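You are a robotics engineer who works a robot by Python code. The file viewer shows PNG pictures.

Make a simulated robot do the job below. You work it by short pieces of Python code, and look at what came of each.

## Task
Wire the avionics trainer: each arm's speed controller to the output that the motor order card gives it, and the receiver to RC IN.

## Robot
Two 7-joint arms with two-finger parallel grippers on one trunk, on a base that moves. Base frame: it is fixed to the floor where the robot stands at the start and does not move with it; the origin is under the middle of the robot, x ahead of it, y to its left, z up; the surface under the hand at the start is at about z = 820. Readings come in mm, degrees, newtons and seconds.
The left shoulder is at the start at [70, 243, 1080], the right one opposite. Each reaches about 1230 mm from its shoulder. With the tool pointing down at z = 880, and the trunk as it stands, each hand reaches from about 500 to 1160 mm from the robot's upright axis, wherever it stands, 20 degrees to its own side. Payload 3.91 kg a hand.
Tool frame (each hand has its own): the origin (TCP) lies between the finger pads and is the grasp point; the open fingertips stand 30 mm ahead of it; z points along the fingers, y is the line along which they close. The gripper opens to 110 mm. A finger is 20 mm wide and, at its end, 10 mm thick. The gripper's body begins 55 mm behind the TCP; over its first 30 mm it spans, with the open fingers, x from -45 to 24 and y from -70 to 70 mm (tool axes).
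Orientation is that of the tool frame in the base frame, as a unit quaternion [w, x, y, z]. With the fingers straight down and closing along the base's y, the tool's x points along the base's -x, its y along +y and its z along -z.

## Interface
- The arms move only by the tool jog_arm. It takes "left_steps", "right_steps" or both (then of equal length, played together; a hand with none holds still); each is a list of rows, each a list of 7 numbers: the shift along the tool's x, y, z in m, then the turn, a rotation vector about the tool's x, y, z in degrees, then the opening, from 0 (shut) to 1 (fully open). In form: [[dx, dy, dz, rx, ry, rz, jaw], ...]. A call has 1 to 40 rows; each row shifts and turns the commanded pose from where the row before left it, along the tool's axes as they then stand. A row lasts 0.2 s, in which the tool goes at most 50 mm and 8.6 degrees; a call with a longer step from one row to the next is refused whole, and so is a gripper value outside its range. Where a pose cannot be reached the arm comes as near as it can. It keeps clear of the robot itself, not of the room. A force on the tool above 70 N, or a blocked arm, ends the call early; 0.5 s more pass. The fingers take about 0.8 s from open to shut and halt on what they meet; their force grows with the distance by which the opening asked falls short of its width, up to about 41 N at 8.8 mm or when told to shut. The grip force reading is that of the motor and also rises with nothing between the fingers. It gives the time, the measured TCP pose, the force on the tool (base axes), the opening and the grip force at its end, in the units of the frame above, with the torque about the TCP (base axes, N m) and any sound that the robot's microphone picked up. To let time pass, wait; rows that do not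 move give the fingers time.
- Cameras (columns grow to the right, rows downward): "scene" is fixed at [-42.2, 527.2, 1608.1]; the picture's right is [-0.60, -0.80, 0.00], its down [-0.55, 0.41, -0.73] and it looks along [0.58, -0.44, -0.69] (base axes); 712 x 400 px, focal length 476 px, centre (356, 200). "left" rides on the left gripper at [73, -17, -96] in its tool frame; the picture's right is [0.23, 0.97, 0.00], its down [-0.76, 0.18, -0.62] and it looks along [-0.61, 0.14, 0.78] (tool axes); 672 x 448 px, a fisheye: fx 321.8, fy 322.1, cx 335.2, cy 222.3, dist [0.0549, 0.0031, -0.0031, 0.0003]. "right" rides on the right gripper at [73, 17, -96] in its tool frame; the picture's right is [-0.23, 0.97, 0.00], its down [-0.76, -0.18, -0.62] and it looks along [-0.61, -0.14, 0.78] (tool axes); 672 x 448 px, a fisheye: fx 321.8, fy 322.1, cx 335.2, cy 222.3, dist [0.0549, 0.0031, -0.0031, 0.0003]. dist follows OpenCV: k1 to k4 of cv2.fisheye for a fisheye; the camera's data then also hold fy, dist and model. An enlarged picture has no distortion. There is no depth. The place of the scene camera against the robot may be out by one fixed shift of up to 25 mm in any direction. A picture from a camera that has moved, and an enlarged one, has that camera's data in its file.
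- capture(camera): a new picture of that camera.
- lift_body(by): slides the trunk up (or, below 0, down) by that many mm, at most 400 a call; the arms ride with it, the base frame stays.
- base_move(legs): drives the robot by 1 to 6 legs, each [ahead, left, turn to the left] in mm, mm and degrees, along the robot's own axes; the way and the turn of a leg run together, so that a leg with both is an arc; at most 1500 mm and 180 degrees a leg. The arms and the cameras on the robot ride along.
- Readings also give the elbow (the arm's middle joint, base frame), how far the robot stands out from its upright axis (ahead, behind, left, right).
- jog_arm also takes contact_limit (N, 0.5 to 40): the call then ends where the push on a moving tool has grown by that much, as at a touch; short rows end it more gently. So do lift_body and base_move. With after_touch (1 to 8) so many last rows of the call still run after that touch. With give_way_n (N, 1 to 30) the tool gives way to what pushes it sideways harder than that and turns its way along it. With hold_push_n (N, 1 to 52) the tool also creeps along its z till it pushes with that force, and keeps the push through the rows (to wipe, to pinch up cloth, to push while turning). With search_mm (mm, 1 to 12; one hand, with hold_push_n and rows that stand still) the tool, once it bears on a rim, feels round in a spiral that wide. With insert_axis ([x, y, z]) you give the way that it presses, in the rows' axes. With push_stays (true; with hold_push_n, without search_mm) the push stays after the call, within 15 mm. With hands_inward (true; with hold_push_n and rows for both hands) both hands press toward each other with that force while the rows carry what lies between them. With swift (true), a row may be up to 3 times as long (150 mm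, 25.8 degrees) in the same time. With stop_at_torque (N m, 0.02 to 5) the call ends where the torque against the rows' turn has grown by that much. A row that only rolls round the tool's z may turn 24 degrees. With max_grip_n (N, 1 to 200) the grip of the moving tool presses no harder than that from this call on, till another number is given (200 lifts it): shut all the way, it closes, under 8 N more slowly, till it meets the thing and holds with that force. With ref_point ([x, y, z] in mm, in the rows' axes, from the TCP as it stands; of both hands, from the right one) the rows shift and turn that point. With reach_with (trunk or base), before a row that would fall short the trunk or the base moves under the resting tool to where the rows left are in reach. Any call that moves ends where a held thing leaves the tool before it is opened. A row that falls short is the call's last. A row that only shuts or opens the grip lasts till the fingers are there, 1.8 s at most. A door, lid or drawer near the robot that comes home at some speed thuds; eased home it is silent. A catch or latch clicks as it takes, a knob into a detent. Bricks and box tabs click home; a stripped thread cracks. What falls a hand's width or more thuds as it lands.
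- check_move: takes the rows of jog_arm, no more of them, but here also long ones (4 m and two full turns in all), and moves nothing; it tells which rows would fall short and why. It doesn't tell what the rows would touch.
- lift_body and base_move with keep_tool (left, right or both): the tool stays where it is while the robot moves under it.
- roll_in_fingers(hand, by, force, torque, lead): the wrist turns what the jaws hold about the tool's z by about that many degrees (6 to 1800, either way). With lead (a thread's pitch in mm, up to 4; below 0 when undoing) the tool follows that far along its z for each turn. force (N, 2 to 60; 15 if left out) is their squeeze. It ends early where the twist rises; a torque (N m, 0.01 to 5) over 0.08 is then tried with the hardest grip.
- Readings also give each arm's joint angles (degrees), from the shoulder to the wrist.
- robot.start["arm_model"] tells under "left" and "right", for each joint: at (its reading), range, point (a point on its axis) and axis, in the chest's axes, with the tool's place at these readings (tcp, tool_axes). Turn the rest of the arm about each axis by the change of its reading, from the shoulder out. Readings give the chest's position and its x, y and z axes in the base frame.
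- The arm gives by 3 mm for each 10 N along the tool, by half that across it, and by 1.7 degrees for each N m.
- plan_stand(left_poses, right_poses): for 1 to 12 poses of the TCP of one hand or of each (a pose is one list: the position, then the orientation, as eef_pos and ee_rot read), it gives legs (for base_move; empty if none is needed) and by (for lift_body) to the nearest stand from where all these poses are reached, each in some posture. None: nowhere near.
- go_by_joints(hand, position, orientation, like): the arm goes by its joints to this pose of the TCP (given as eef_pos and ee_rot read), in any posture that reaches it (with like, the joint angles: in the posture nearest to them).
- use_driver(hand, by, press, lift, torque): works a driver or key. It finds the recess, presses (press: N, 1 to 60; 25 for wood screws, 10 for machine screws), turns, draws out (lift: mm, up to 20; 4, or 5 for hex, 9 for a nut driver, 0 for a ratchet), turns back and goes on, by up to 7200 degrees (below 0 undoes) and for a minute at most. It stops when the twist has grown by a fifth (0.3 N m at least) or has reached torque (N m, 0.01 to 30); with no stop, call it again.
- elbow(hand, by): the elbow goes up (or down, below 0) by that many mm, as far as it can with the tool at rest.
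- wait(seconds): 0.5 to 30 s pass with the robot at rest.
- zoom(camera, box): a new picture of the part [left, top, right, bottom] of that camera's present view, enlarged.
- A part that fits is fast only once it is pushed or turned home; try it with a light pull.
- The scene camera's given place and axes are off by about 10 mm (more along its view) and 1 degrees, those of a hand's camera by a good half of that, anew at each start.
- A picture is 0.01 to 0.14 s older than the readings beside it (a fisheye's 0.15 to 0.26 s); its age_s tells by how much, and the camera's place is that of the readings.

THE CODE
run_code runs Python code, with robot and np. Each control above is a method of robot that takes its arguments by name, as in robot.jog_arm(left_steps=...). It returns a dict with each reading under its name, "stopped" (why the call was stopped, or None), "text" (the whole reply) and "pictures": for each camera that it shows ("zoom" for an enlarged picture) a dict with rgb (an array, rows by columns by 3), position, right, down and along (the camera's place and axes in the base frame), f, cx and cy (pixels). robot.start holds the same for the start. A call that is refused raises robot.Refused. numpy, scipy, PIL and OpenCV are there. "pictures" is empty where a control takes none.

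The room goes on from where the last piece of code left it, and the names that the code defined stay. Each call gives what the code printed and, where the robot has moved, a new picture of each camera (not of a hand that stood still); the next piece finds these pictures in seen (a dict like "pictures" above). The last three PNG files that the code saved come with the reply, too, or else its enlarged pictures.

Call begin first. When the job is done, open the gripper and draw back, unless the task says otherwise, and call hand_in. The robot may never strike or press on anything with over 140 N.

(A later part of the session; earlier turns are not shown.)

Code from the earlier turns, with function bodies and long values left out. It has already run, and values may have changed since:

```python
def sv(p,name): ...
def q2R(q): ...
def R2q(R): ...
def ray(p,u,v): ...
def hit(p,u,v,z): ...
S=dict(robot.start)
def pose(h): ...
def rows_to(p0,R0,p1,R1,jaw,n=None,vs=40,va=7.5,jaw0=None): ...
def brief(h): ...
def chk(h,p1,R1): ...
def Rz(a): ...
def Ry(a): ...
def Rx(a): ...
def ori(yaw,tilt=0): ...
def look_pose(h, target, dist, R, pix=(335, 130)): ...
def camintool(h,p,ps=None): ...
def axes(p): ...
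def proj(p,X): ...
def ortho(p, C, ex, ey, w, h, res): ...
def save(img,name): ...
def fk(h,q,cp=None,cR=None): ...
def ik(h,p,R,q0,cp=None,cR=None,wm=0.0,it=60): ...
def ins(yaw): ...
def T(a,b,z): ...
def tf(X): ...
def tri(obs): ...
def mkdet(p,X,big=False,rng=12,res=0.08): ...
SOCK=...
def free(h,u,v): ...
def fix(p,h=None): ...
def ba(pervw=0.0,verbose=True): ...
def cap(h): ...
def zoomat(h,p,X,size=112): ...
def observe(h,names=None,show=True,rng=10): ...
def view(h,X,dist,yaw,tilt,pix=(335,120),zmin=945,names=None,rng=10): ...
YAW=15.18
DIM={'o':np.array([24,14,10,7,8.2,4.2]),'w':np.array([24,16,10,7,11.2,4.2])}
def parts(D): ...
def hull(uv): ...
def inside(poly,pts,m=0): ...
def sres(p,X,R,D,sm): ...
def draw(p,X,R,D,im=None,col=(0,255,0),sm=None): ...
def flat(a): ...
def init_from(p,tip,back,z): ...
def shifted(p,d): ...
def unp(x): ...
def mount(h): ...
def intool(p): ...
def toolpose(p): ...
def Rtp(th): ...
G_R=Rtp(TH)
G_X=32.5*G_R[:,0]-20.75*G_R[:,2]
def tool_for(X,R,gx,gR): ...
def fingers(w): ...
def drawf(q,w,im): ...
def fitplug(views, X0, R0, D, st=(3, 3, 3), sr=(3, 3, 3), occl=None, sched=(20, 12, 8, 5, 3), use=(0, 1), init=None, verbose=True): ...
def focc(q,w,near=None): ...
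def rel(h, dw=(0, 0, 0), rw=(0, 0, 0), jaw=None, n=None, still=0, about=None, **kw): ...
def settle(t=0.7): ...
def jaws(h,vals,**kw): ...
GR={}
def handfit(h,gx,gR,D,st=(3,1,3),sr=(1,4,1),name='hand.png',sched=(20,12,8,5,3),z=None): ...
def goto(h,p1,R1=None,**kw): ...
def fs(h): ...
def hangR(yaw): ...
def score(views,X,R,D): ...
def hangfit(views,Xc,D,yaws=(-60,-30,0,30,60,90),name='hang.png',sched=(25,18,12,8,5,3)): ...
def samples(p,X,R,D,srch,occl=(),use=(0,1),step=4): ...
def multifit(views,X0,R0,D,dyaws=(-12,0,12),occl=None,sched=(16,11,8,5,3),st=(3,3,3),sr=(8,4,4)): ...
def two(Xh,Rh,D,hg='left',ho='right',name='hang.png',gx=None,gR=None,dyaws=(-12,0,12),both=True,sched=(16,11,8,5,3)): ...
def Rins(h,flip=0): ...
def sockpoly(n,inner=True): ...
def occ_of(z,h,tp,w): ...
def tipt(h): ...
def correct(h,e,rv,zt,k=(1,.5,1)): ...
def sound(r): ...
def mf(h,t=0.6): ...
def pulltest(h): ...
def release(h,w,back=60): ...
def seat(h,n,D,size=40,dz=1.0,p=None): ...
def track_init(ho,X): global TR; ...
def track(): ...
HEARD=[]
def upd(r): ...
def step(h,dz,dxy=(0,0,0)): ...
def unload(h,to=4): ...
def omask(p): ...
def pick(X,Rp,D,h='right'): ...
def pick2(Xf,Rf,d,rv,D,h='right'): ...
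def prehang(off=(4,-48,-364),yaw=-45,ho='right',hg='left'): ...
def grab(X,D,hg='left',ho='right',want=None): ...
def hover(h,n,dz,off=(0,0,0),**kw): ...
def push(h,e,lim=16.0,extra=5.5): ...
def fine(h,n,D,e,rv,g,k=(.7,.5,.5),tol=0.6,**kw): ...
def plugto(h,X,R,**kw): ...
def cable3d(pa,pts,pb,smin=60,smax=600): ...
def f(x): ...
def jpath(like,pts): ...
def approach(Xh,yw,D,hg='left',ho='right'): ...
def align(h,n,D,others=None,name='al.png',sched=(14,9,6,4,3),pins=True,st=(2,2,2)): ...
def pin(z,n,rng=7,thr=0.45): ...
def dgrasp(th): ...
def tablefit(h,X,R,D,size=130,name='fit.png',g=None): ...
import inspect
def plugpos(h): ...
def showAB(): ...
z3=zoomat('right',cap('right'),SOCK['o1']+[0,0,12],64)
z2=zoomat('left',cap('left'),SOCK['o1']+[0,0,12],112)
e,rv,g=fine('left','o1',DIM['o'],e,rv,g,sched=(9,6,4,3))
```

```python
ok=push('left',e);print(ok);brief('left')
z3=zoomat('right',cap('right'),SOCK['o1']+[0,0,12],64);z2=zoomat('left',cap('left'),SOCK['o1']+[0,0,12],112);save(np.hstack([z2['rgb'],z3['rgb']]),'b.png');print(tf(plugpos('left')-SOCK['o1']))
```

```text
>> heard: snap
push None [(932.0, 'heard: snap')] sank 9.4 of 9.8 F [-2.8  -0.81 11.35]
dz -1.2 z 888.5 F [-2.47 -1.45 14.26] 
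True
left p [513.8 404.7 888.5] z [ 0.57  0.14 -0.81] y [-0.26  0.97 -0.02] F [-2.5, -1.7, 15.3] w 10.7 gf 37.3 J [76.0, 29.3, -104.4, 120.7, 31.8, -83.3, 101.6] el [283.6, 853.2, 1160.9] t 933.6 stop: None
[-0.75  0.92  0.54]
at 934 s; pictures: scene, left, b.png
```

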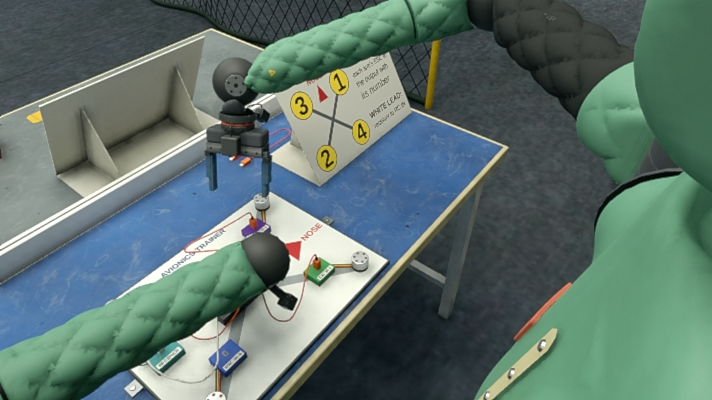

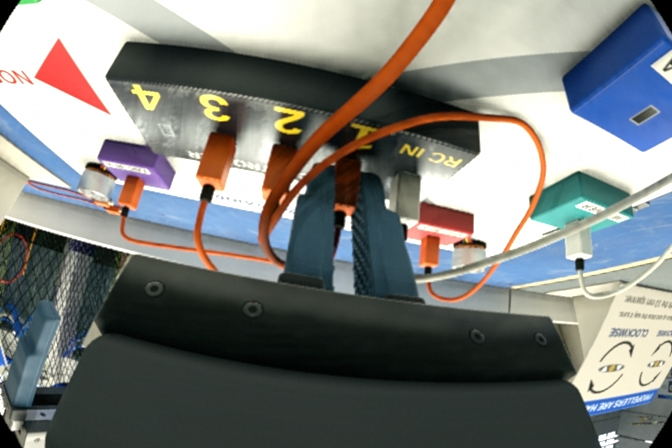

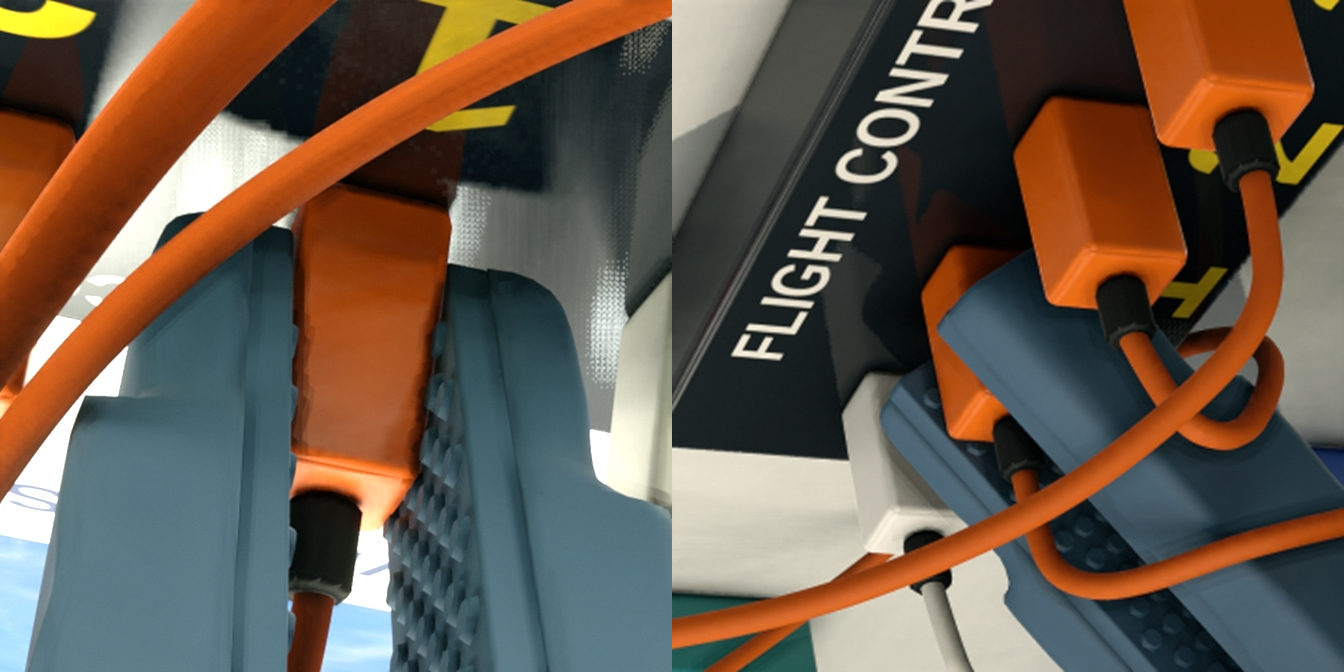

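```python
unload('left');release('left',0.17,40);settle(.5)
z3=zoomat('right',cap('right'),SOCK['o1']+[0,0,40],130);z2=zoomat('left',cap('left'),SOCK['o1']+[0,0,40],220);save(np.hstack([z2['rgb'],z3['rgb']]),'a.png')
p,R=pose('left');goto('left',p-40*R[:,2],R,vs=8);settle(.5)
z3=zoomat('right',cap('right'),SOCK['o1']+[0,0,40],130);z2=zoomat('left',cap('left'),SOCK['o1']+[0,0,40],220);save(np.hstack([z2['rgb'],z3['rgb']]),'b.png');print(HEARD[-3:])
```

```text
dz 3.0 z 888.5 F [ 1.25 -1.76  8.31] 
dz 1.2930000000000001 z 888.6 F [-0.9  -0.89  5.61] 
dz 0.6 z 888.6 F [-0.55 -0.48  3.06] 
left p [492.  400.9 917.7] z [ 0.56  0.14 -0.82] y [-0.26  0.97 -0.01] F [0.3, 0.7, -0.6] w 18.3 gf 0.1 J [77.9, 29.6, -103.8, 125.1, 34.1, -86.6, 103.2] el [286.7, 858.5, 1175.5] t 941.3 stop: None
   err [ 0.11  3.03 -0.57] [ 0.02 -0.14  0.01]
left p [468.6 393.4 950.1] z [ 0.56  0.14 -0.82] y [-0.26  0.97 -0.01] F [0.6, 1.0, -0.5] w 18.3 gf 0.0 J [79.7, 29.7, -102.2, 129.1, 36.7, -90.1, 104.4] el [289.5, 857.4, 1189.3] t 943.3 stop: None
   err [-1.11 -2.16 -0.01] [0. 0. 0.]
[(745.0, 'heard: snap'), (897.5, 'heard: snap'), (932.0, 'heard: snap')]
at 944 s; pictures: scene, left, a.png, b.png
```

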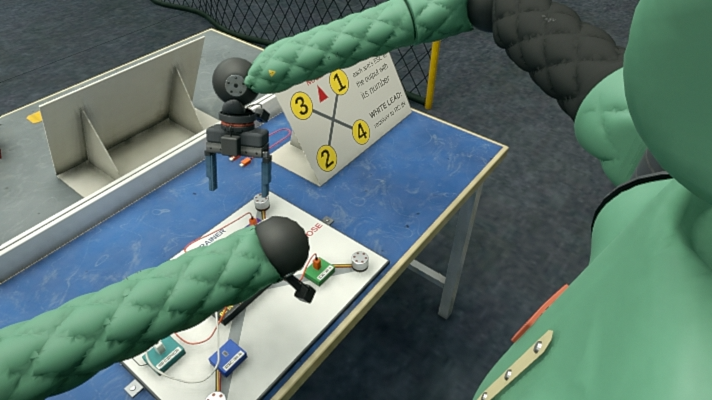

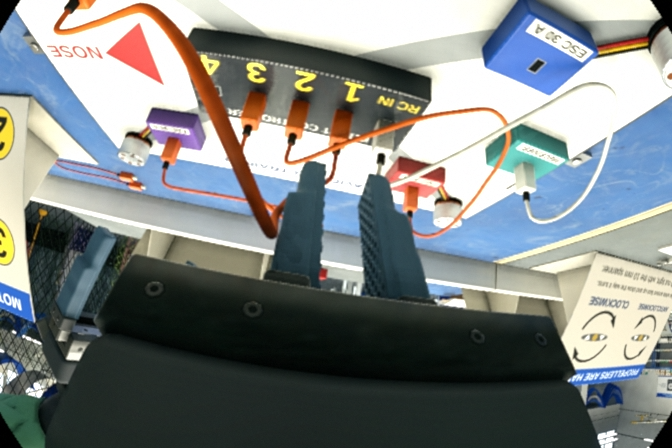

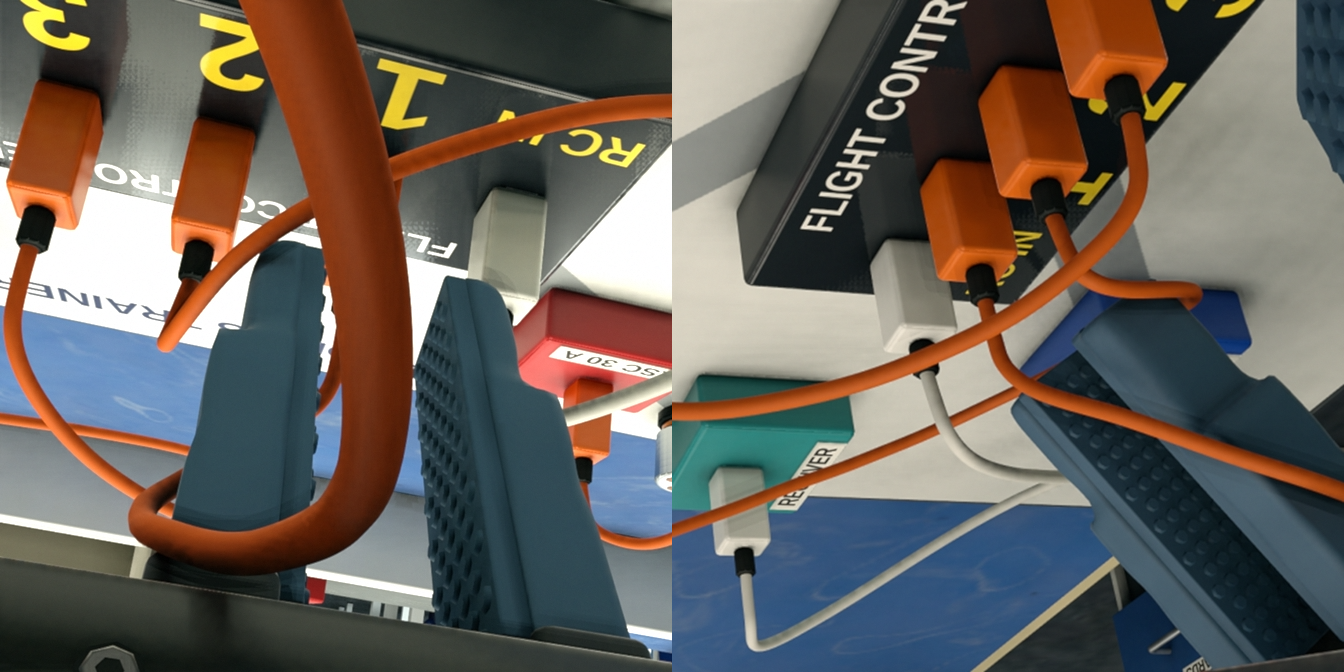

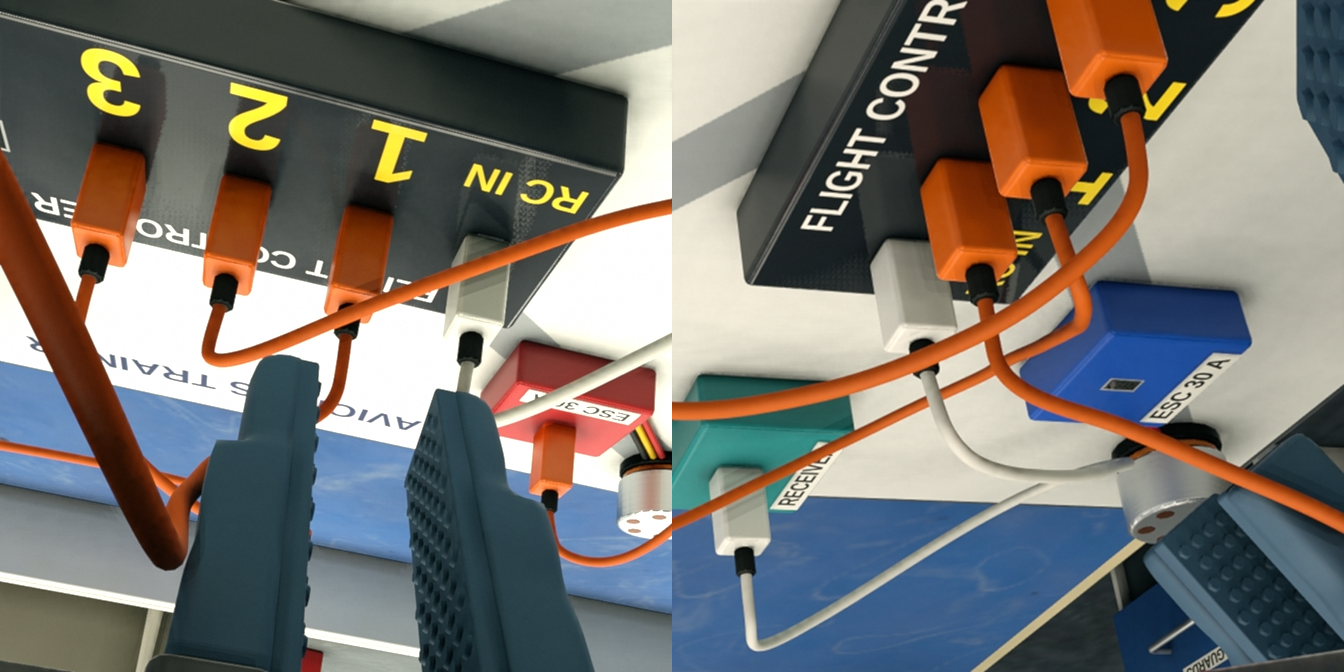

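```python
p,R=pose('left');goto('left',p+T(-3,22,15),R,vs=6);settle(.5)
z2=zoomat('left',cap('left'),SOCK['o1']+[0,0,60],300);save(z2['rgb'],'a.png')
p,R=pose('left');goto('left',p+T(0,50,60),R,vs=10);settle(.5);print(HEARD[-2:])
```

```text
left p [460.5 415.3 964.9] z [ 0.56  0.14 -0.82] y [-0.26  0.97 -0.01] F [-0.7, 1.4, 0.1] w 18.3 gf 0.1 J [80.4, 32.5, -101.4, 131.3, 37.6, -90.1, 103.3] el [272.3, 878.2, 1196.5] t 945.2 stop: None
   err [ 0.36  1.25 -0.3 ] [0. 0. 0.]
left p [ 446.1  463.5 1027.5] z [ 0.56  0.14 -0.82] y [-0.26  0.97 -0.02] F [0.8, 0.1, 0.7] w 18.3 gf 0.2 J [84.8, 39.3, -98.9, 136.1, 42.7, -89.5, 100.0] el [232.5, 921.3, 1240.1] t 947.8 stop: None
   err [-1.31  0.24  2.7 ] [-0.11 -0.01 -0.03]
[(897.5, 'heard: snap'), (932.0, 'heard: snap')]
at 948 s; pictures: scene, left, a.png
```

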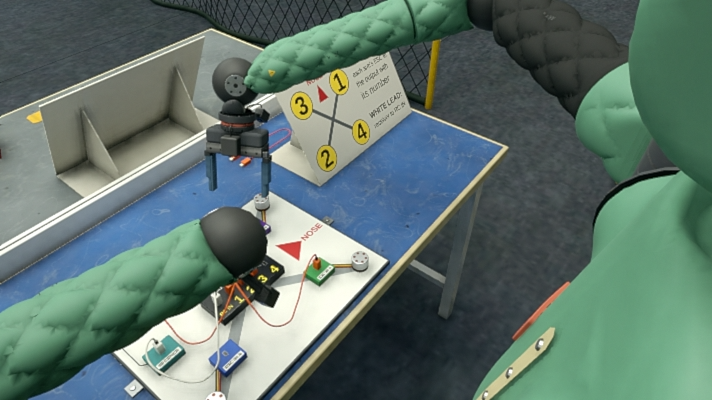

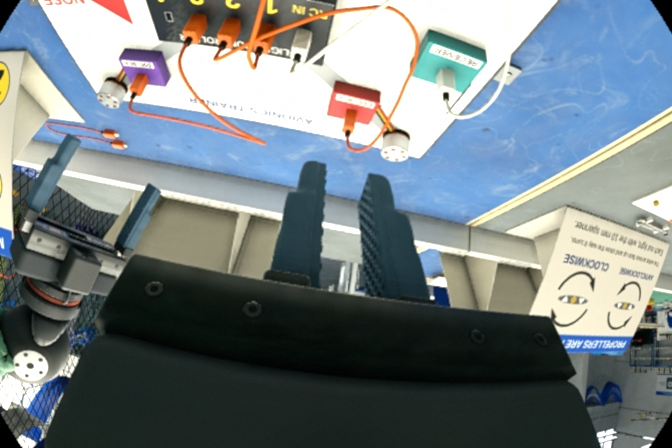

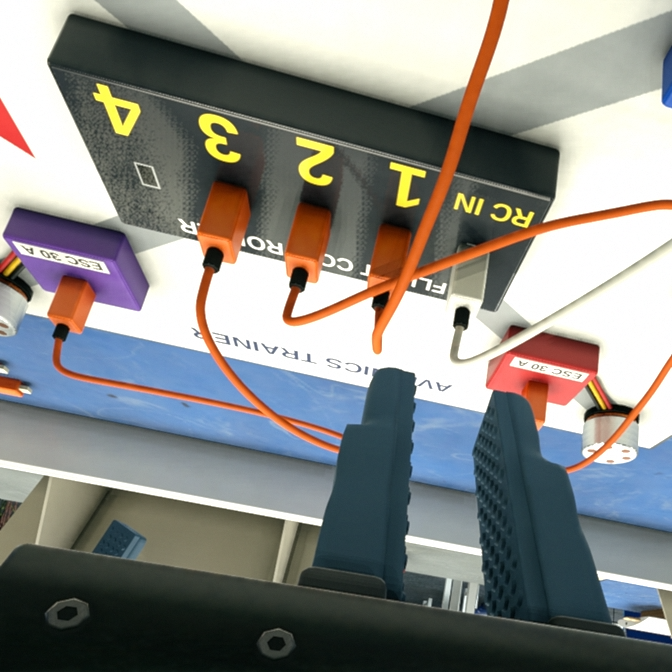

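```python
goto('left',T(500,540,1120),ori(YAW-55,15),jaw=0.5,vs=25)
goto('right',T(740,150,1100),ori(YAW-242,10),jaw=0.5,vs=25)
goto('right',T(780,150,1100),ori(YAW-170,5),vs=25)
goto('right',T(860,130,1080),ori(YAW-90,15),vs=25);settle()
z=zoomat('right',cap('right'),T(935,-90,825),260);save(z['rgb'],'a.png')
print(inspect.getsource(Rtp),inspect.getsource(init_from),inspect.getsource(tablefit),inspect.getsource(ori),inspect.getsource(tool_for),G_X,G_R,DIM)
```

```text
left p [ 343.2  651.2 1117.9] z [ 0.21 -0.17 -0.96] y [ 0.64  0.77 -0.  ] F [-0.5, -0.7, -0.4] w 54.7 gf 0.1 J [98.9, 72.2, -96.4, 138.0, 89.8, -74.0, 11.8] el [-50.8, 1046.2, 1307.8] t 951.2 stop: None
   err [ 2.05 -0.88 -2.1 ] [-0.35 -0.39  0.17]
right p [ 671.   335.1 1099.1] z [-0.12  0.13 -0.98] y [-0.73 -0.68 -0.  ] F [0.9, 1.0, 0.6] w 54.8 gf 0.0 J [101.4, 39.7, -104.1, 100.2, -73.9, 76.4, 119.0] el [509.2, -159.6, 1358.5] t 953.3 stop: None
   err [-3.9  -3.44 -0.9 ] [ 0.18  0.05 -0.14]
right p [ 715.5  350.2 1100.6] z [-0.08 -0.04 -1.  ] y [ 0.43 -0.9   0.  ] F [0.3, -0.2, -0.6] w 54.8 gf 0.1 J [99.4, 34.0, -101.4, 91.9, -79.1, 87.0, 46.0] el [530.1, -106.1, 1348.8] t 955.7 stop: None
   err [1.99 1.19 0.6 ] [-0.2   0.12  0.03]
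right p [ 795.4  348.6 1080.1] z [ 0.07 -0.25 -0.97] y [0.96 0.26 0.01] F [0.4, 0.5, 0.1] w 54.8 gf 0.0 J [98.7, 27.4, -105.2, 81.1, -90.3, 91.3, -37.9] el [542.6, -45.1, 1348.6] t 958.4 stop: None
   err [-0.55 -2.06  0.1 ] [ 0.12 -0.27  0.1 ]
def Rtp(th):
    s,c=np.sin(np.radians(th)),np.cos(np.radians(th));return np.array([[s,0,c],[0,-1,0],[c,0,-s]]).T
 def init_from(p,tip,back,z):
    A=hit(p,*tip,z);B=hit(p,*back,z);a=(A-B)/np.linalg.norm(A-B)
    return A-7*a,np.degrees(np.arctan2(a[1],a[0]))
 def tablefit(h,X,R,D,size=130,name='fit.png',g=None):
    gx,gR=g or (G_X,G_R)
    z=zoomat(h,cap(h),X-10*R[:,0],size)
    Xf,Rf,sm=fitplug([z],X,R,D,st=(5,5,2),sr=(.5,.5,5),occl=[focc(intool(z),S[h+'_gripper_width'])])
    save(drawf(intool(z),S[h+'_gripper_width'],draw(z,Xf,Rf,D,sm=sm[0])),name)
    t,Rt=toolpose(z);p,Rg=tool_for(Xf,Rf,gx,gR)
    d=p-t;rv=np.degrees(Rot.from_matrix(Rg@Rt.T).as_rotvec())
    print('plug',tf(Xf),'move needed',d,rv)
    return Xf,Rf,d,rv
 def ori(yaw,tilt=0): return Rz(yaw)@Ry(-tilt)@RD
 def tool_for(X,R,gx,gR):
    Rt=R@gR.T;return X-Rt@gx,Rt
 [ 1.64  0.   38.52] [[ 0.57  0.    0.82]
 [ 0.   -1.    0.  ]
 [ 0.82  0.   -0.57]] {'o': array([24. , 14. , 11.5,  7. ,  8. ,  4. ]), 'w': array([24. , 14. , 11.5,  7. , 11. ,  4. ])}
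at 959 s; pictures: scene, right, left, a.png
```

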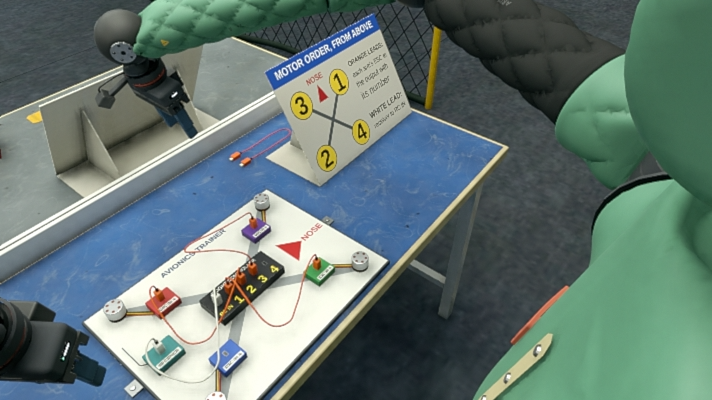

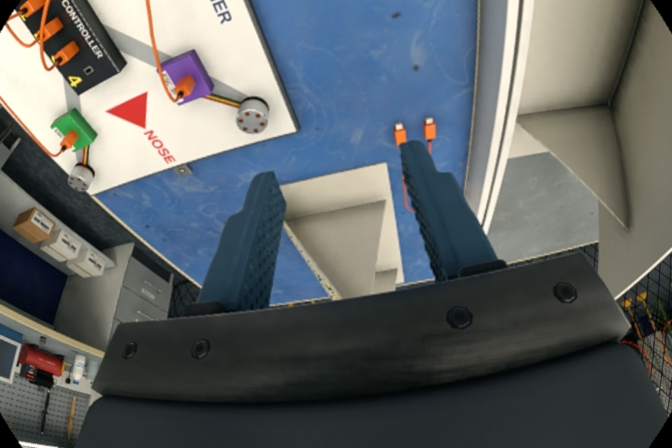

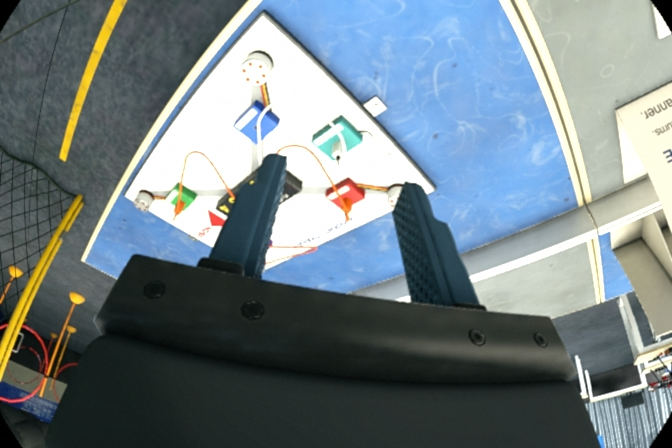

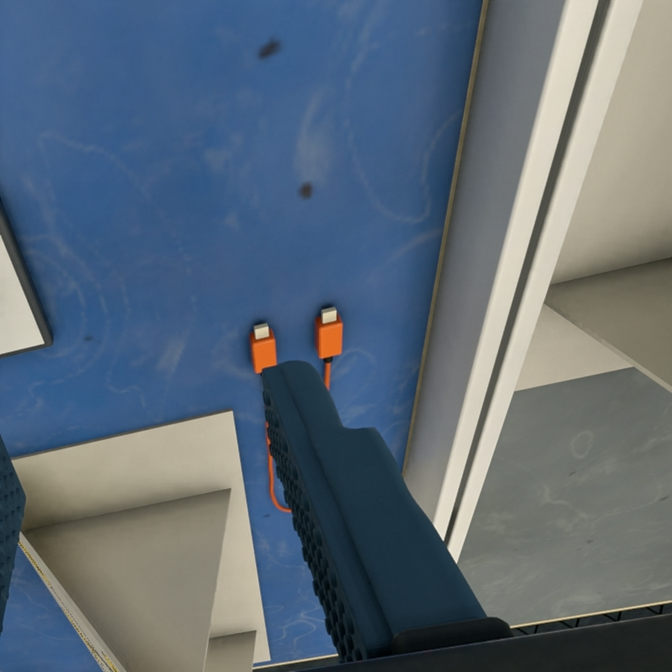

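```python
D=DIM['o']
X0,hd=init_from(z,(261,325),(265,372),827);print(tf(X0),hd-YAW)
X1,hd1=init_from(z,(329,308),(329,357),827);print(tf(X1),hd1-YAW)
print('plate corner',tf(hit(z,233,412,822)))
zz=zoomat('right',cap('right'),(X0+X1)/2,70)
Xa,Ra,sm=fitplug([zz],X0,Rz(hd),D,st=(5,5,1),sr=(.5,.5,8),use=(0,1))
Xb,Rb,sm2=fitplug([zz],X1,Rz(hd1),D,st=(5,5,1),sr=(.5,.5,8),use=(0,1))
im=draw(zz,Xa,Ra,D,sm=sm[0]);save(im,'a.png')
hda=np.degrees(np.arctan2(Ra[1,0],Ra[0,0]))-YAW;print(tf(Xa),hda,tf(Xb),np.degrees(np.arctan2(Rb[1,0],Rb[0,0]))-YAW)
for th in (110,115,120):
    gx,gR=dgrasp(th);p,R=tool_for(Xa,Ra,gx,gR);print(th,gx,tf(p),tf(R[:,2]),tf(R[:,0]),chk('right',p+T(0,30,60),R),chk('right',p,R))
```

```text
[921.54 -43.26 827.  ] 90.48065836245351
[961.45 -42.41 827.  ] 91.20658081117006
plate corner [ 898.82 -107.31  822.  ]
fit dx [-0.79  0.2   0.01  0.13 -0.07 -0.08] sd [0.68 0.13 0.83 0.4  0.41 0.22] n [104] med 0.22
fit dx [-1.35  0.32 -0.06  0.13 -0.11 -0.74] sd [0.65 0.2  0.78 0.4  0.36 0.23] n [115] med 0.23
[921.35 -44.06 827.01] 90.40301969901012 [961.15 -43.76 826.94] 90.46483220791785
110 [15.53  0.   23.25] [921.46 -50.73 854.16] [ 0.   -0.34 -0.94] [-0.01  0.94 -0.34] every row is in reach every row is in reach
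115 [14.92  0.   22.8 ] [921.44 -47.98 853.97] [ 0.   -0.42 -0.91] [-0.01  0.91 -0.42] every row is in reach every row is in reach
120 [14.27  0.   22.4 ] [921.42 -45.25 853.54] [ 0.   -0.5  -0.87] [-0.01  0.87 -0.5 ] every row is in reach every row is in reach
at 959 s; pictures: scene, a.png
```

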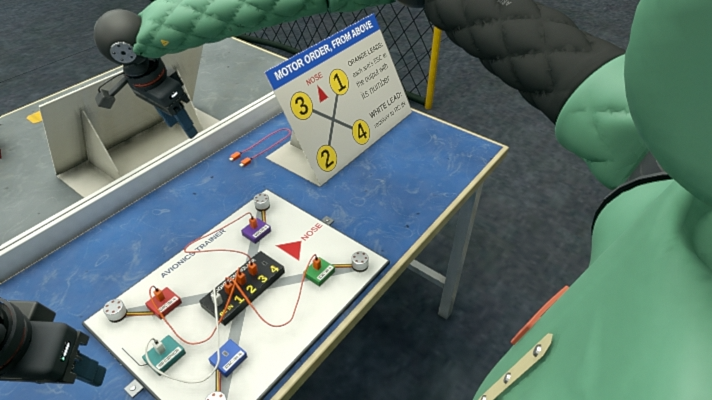

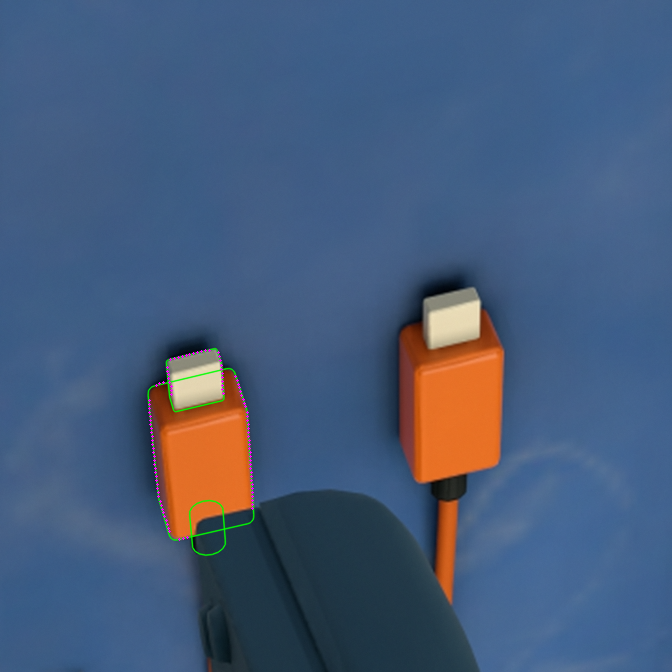

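```python
gD=dgrasp(116);p,R=tool_for(Xa,Ra,*gD)
goto('right',p+T(0,90,130),R,jaw=0.28,vs=20)
print('elbow',tf(np.array(S['right_elbow']))) if 'right_elbow' in S else print([k for k in S if 'elb' in k])
goto('right',p-45*R[:,2],R,jaw=0.28,vs=12,contact_limit=8);settle()
Xf,Rf,d,rv=tablefit('right',Xa,Ra,D,g=gD)
```

```text
right p [880.8 283.2 983.7] z [ 0.11 -0.42 -0.9 ] y [ 0.96  0.27 -0.01] F [-0.7, -0.5, 0.4] w 30.9 gf 0.0 J [93.8, 24.2, -111.8, 67.7, -98.3, 89.9, -47.0] el [550.8, -19.4, 1306.1] t 961.7 stop: None
   err [ 2.66  0.83 -0.2 ] [-0.01  0.34  0.24]
elbow [ 526.5  -162.95 1306.1 ]
right p [893.3 215.  894.6] z [ 0.12 -0.42 -0.9 ] y [0.96 0.26 0.  ] F [0.4, 0.8, 0.4] w 30.9 gf 0.1 J [88.7, 27.5, -113.7, 65.7, -101.9, 83.5, -48.4] el [546.1, -49.0, 1261.1] t 966.7 stop: None
   err [-3.21  0.52  0.23] [-0.08 -0.29 -0.28]
fit dx [-1.03  1.37 -1.13 -0.17  0.08 -0.04] sd [0.45 0.06 0.44 0.35 0.31 0.13] n [150] med 0.23
plug [919.99 -45.09 825.88] move needed [  6.9  -19.15 -41.57] [0.12 0.04 0.3 ]
at 967 s; pictures: scene, right, fit.png
```

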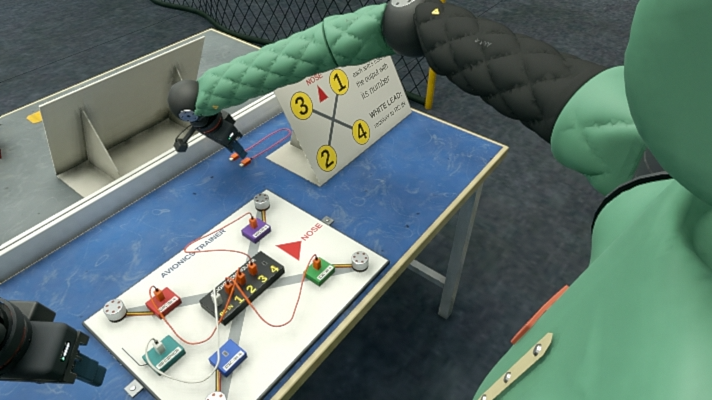

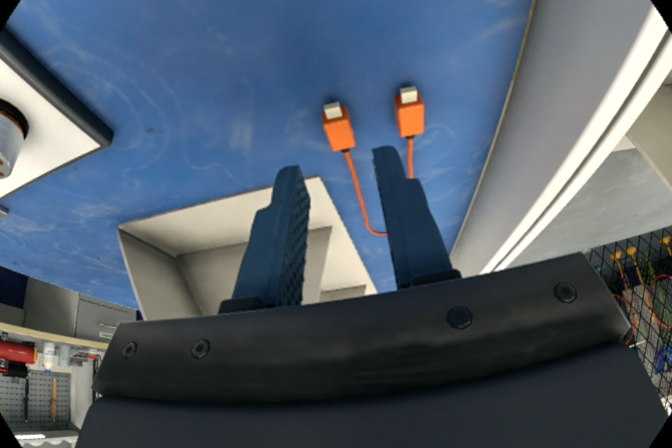

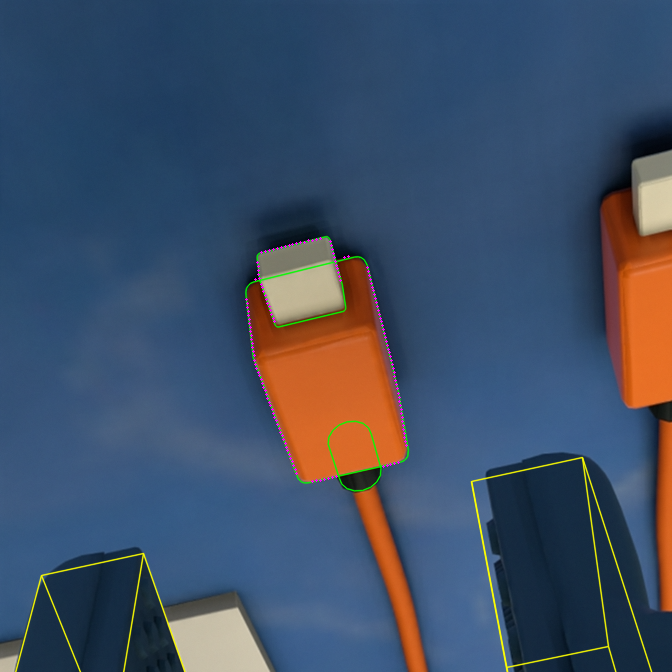

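```python
p,R=pose('right')
r=rel('right',d*0.8,rv,n=8,contact_limit=4);print(r['stopped']);settle(.6)
Xf,Rf,d,rv=tablefit('right',Xf,Rf,D,g=gD)
r=rel('right',d+[0,0,0.5],rv,n=6,contact_limit=3);print(r['stopped']);settle(.6)
Xf,Rf,d,rv=tablefit('right',Xf,Rf,D,g=gD);brief('right')
```

```text
None
fit dx [-1.07 -1.63 -0.59 -0.03 -0.01  0.04] sd [0.31 0.06 0.25 0.29 0.22 0.11] n [184] med 0.22
plug [921.63 -46.15 825.29] move needed [ 0.31 -3.99 -7.52] [0.1  0.06 0.29]
None
fit dx [-0.03  0.23  0.06 -0.01  0.14  0.05] sd [0.29 0.05 0.23 0.28 0.21 0.1 ] n [184] med 0.19
plug [921.4  -46.18 825.35] move needed [ 0.49 -1.28 -2.04] [-0.2  -0.41 -0.18]
right p [900.3 196.8 855. ] z [ 0.11 -0.42 -0.9 ] y [ 0.96  0.27 -0.01] F [0.0, 0.2, -0.8] w 30.9 gf 0.1 J [86.1, 27.5, -114.0, 62.9, -102.7, 80.7, -50.3] el [542.6, -47.8, 1237.1] t 972.3 stop: None
at 972 s; pictures: scene, right, fit.png
```

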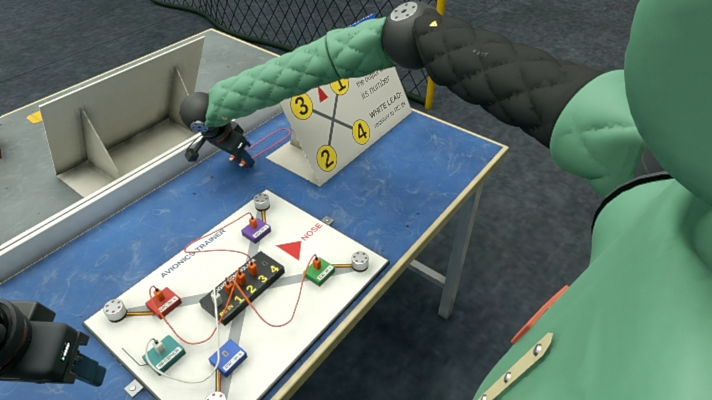

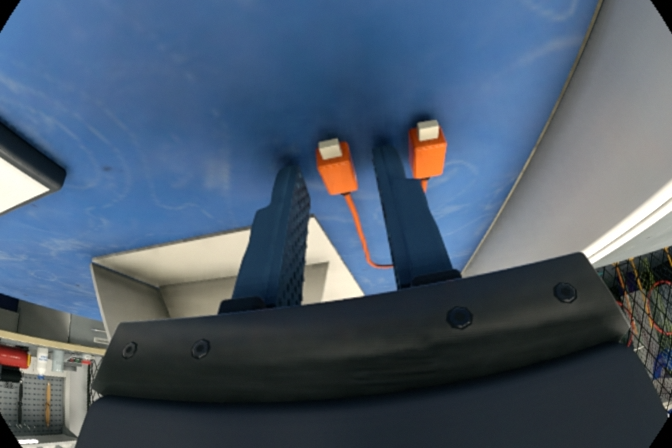

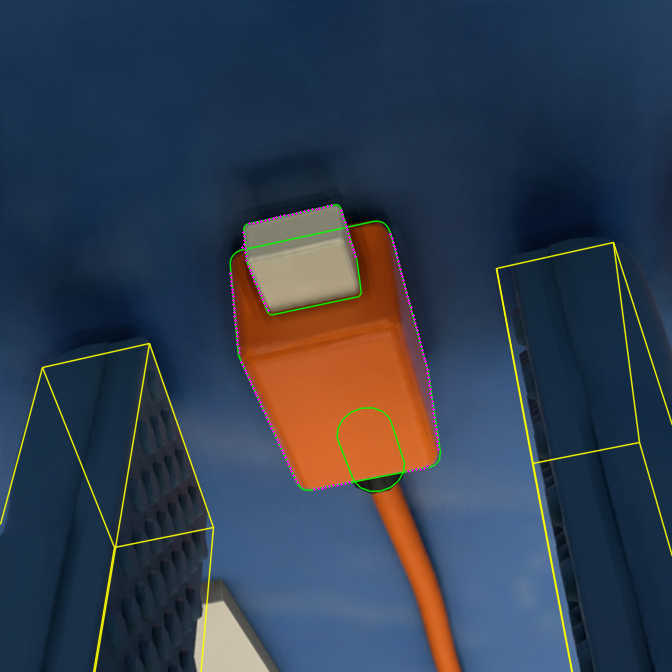

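```python
r=rel('right',d*0.8,n=3,contact_limit=3);print(r['stopped'])
jaws('right',[0.24,0.19,0.12,0,0,0,0]);brief('right')
rel('right',[0,0,14]);settle(.6)
GR['right']=handfit('right',*gD,D)
plugto('right',T(930,130,842),Rz(YAW+91),vs=12);settle(.3)
plugto('right',T(932,285,842),Rz(YAW+93),vs=12);settle(.6)
z=zoomat('scene',cap('scene'),T(930,130,830),200);save(z['rgb'],'a.png')
```

```text
None
right p [901.9 194.3 852.5] z [ 0.12 -0.42 -0.9 ] y [ 0.96  0.27 -0.  ] F [1.2, 0.2, 1.0] w 13.0 gf 36.3 J [86.0, 27.6, -113.9, 62.9, -102.8, 80.4, -50.3] el [541.4, -48.3, 1237.3] t 975.5 stop: None
fit dx [ 0.23 -0.61 -0.89  0.11  0.68  0.29] sd [0.31 0.05 0.24 0.38 0.24 0.15] n [130] med 0.20
in tool [15.39  0.61 23.41] a [ 0.904 -0.005 -0.428] theta 115.3
Traceback (most recent call last):
  File "code141", line 5, in <module>
    plugto('right',T(930,130,842),Rz(YAW+91),vs=12);settle(.3)
    ~~~~~~^^^^^^^^^^^^^^^^^^^^^^^^^^^^^^^^^^^^^^^^^
  File "code71", line 3, in plugto
    def plugto(h,X,R,**kw): return goto(h,np.array(X)-R@GR[h][0],R,**kw)
                                   ~~~~^^^^^^^^^^^^^^^^^^^^^^^^^^^^^^^^^
  File "code36", line 5, in goto
    if not t.startswith('every'): raise RuntimeError(t)
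                                  ^^^^^^^^^^^^^^^^^^^^^
RuntimeError: right hand would fall short: row 3, 4, 5, 6, 7, 8, 9, 10, 11, 12 (row 3: the arm is stretched; short by 11.0 mm and 11.0 degrees; the last pose is in reach with the trunk moved by -200.0 mm; with reach_with the robot looks for a place from which the rows are in reach)
at 977 s; pictures: scene, right, hand.png
```

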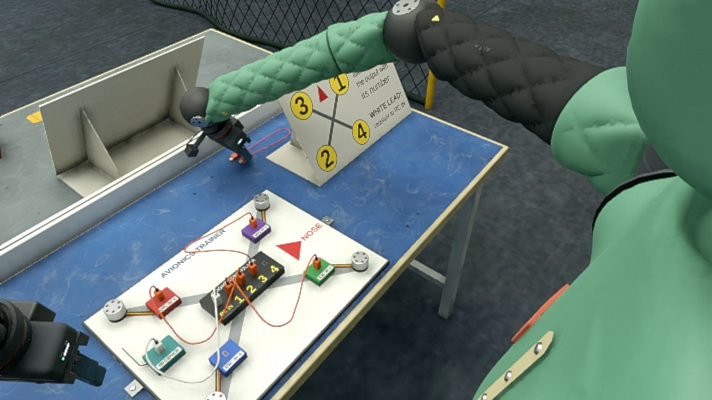

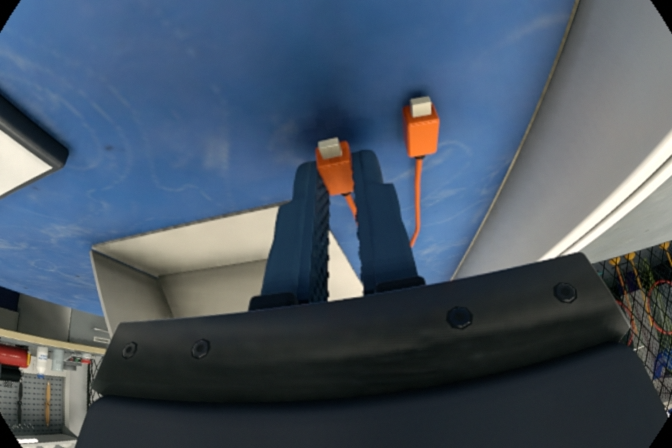

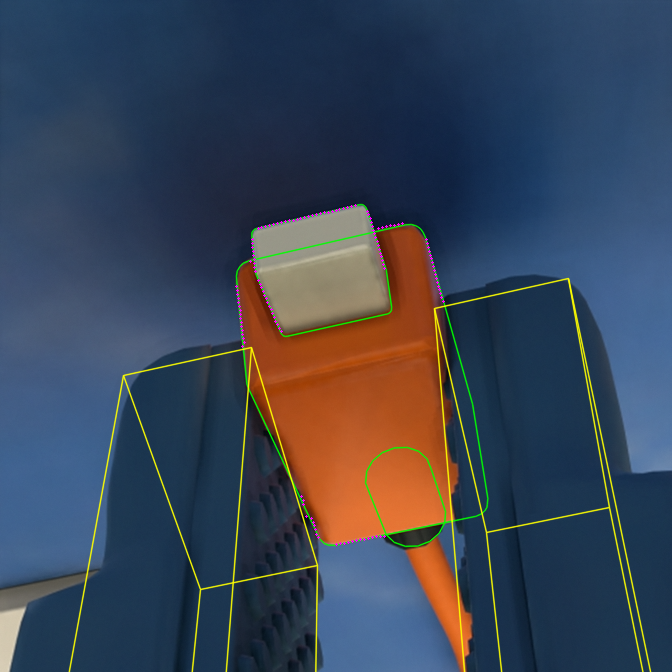

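```python
for X_,hd_ in ((T(930,130,842),91),(T(932,285,842),93)):
    p,R=tool_for(X_,Rz(YAW+hd_),*GR['right']);print(tf(p),tf(R[:,2]),chk('right',p,R))
p,R=tool_for(T(930,130,842),Rz(YAW+91),*GR['right']);goto('right',p,R,vs=12)
```

```text
[929.38 126.1  869.74] [ 0.01 -0.43 -0.9 ] every row is in reach
[931.52 281.08 869.74] [ 0.02 -0.43 -0.9 ] every row is in reach
right p [862.1 366.5 870.3] z [ 0.12 -0.41 -0.9 ] y [0.96 0.28 0.  ] F [-0.3, -0.2, 0.4] w 13.0 gf 36.8 J [86.0, 15.4, -112.0, 59.1, -100.4, 85.4, -44.1] el [545.6, 64.2, 1233.0] t 980.3 stop: None
   err [-1.84  1.44  0.56] [-0.01 -0.13  0.49]
at 980 s; pictures: scene, right
```

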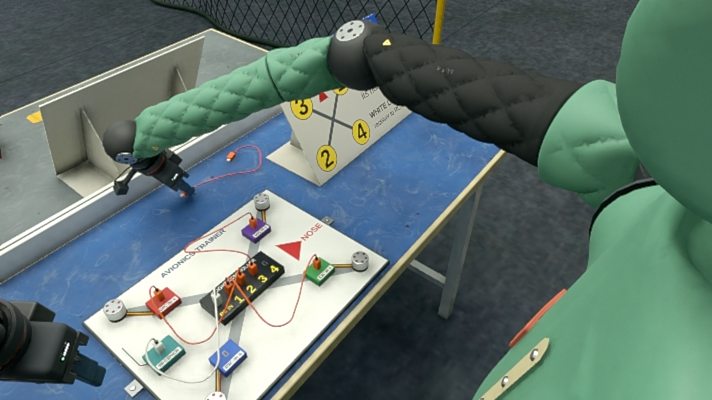

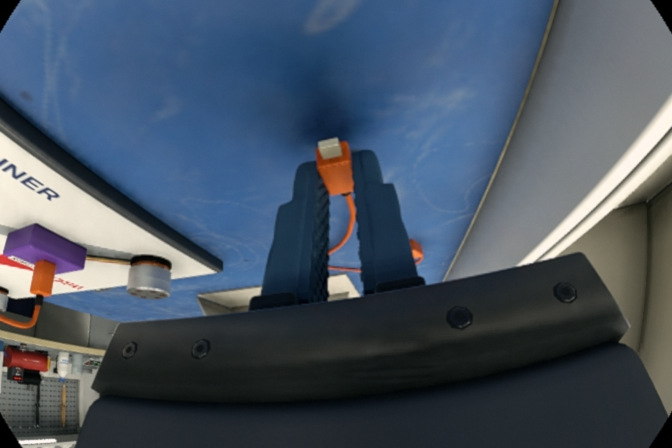

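```python
p,R=tool_for(T(932,285,842),Rz(YAW+93),*GR['right']);goto('right',p,R,vs=12)
p,R=tool_for(T(932,290,830),Rz(YAW+93),*GR['right']);goto('right',p,R,vs=5)
r=rel('right',[0,0,-6],n=8,contact_limit=2.5);print(r['stopped'],tf(plugpos('right')),mf('right'))
z=zoomat('scene',cap('scene'),T(930,130,830),200);save(z['rgb'],'a.png')
```

```text
right p [825.7 515.4 869.6] z [ 0.13 -0.41 -0.9 ] y [ 0.95  0.3  -0.  ] F [-0.3, -0.6, -0.4] w 13.0 gf 36.6 J [83.8, 1.4, -110.4, 47.2, -99.2, 88.2, -44.1] el [520.8, 195.7, 1211.3] t 984.1 stop: None
   err [ 0.28  0.21 -0.14] [-0.28  0.11 -0.22]
right p [824.8 519.8 858.8] z [ 0.13 -0.4  -0.9 ] y [0.95 0.3  0.  ] F [-0.1, -0.4, 0.7] w 13.0 gf 36.9 J [82.9, 0.6, -110.5, 45.7, -99.5, 87.3, -44.2] el [521.1, 205.6, 1201.9] t 985.0 stop: None
   err [ 0.69 -0.22  1.06] [ 0.12 -0.15 -0.16]
stopped in row 7 (right hand): the force on the tool changed by as much as was asked; the commanded pose now lies on the row's line, as far along as the tool got [934.04 289.59 824.96] [ 0.01 -0.23 -0.11]
at 988 s; pictures: scene, right, a.png
```

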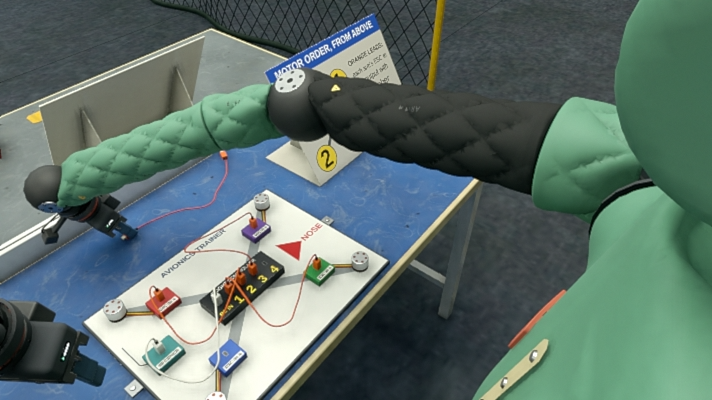

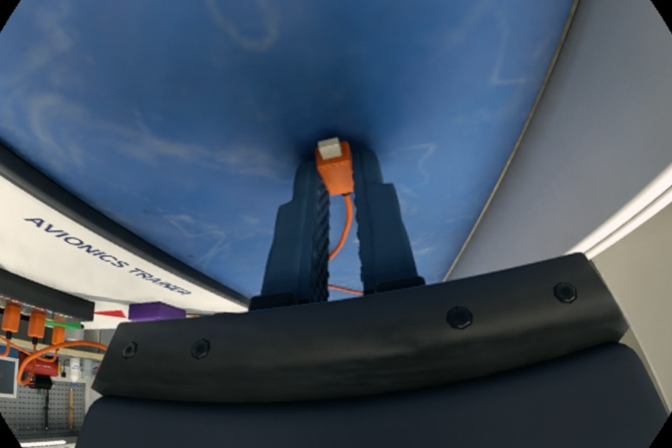

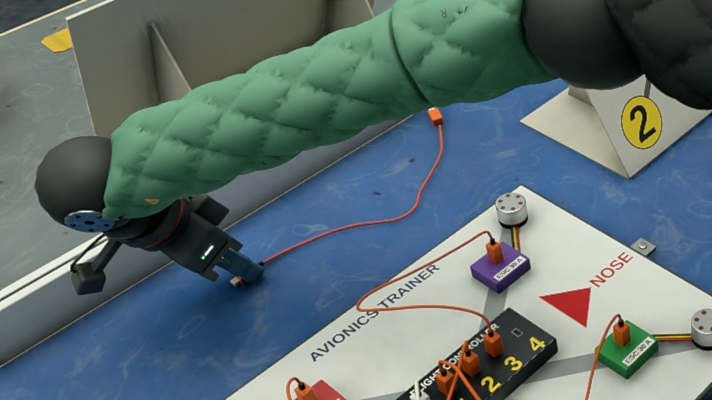

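```python
Xp=plugpos('right');Xp[2]=826
jaws('right',[0.1,0.15,0.2,0.27,0.3,0.3]);p,R=pose('right');goto('right',p+[0,0,60],R,vs=10);settle()
Xf,Rf,d,rv=tablefit('right',Xp,Rz(YAW+93),D,g=gD);print(np.degrees(np.arctan2(Rf[1,0],Rf[0,0]))-YAW)
p,R=tool_for(Xf,Rf,G_X,G_R);print(tf(p),tf(R[:,2]),tf(R[:,0]),chk('right',p+[0,0,90],R))
```

```text
right p [824.6 519.1 912.7] z [ 0.13 -0.4  -0.91] y [0.95 0.3  0.01] F [0.9, 0.1, 1.1] w 33.0 gf 0.0 J [86.6, 2.5, -109.3, 50.2, -98.3, 90.1, -43.2] el [528.4, 184.2, 1235.9] t 991.1 stop: None
   err [ 0.  -1.4 -0.8] [0. 0. 0.]
fit dx [-2.3  -0.12  0.11 -0.11 -0.02 -1.72] sd [0.34 0.06 0.47 0.33 0.37 0.13] n [160] med 0.23
plug [934.26 287.21 826.11] move needed [  2.14   0.76 -60.98] [-0.68  0.06 -1.25]
91.27790630384206
[934.94 254.71 846.85] [-0.02  0.82 -0.57] [-0.01  0.57  0.82] every row is in reach
at 992 s; pictures: scene, right, fit.png
```

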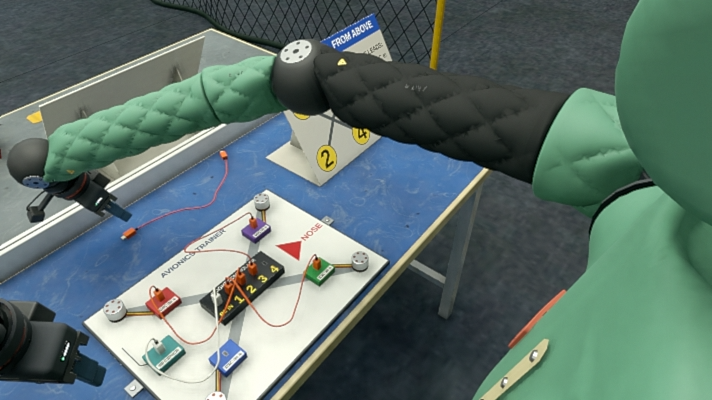

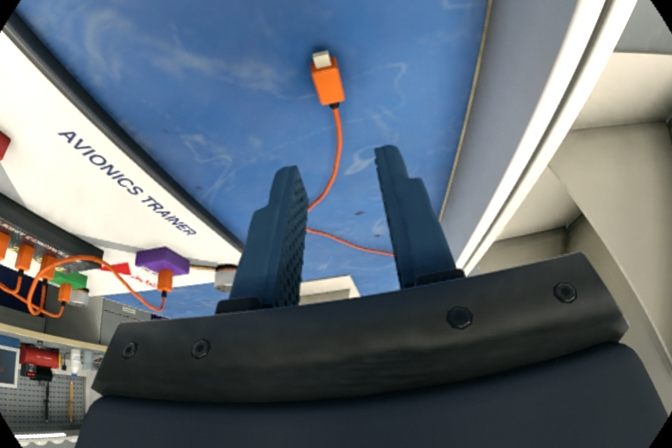

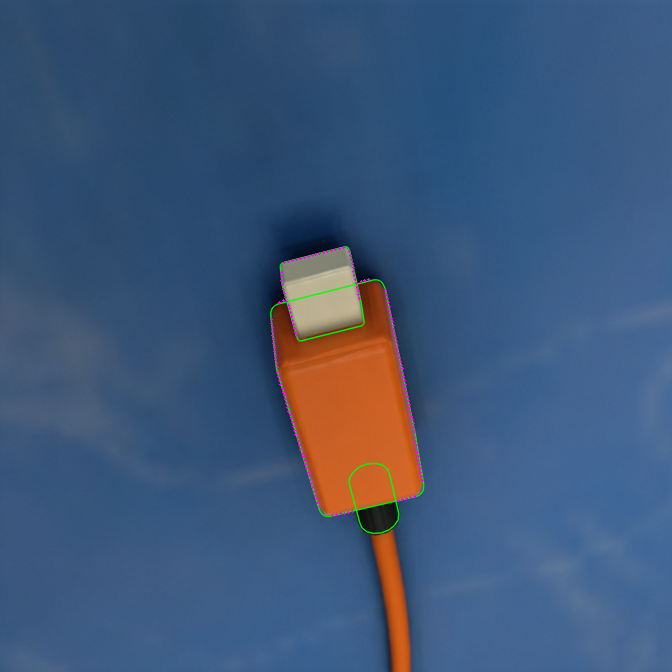

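```python
Xl,Rl_=Xf.copy(),Rz(np.degrees(np.arctan2(Rf[1,0],Rf[0,0])))
p,R=tool_for(Xl,Rl_,G_X,G_R)
goto('right',p+[0,0,90],R,jaw=0.3,vs=15,va=5)
st=pick(Xl,Rl_,D)
```

```text
right p [837.4 490.8 938. ] z [-0.24  0.78 -0.58] y [0.96 0.29 0.  ] F [-0.2, 0.2, 1.0] w 33.0 gf 0.0 J [66.9, 22.6, -70.1, 59.4, -62.4, 63.0, -72.9] el [514.7, -11.0, 1089.8] t 995.6 stop: None
   err [1.74 0.14 1.14] [-0.31 -0.17  0.35]
right p [834.7 491.3 885.2] z [-0.23  0.79 -0.57] y [ 0.96  0.28 -0.  ] F [0.3, 1.0, -0.5] w 33.0 gf 0.0 J [64.0, 21.2, -69.8, 56.3, -62.4, 62.1, -76.4] el [507.2, 0.4, 1065.9] t 996.8 stop: None
   err [-0.96  0.64 -1.66] [-0.04  0.27 -0.08]
fit dx [ 0.99  0.39 -0.21 -0.23  0.15  0.08] sd [0.14 0.04 0.36 0.3  0.44 0.14] n [151] med 0.14
plug [933.85 288.19 825.9 ] move needed [  1.02   1.32 -37.65] [-0.05 -0.39  0.12]
fit dx [-0.23 -1.03 -0.09 -0.38  0.22 -0.12] sd [0.11 0.04 0.25 0.27 0.39 0.12] n [180] med 0.21
plug [934.88 287.98 825.82] move needed [ -0.8   -0.62 -10.  ] [-0.03 -0.29 -0.01]
at 999 s; pictures: scene, right, fit.png
```

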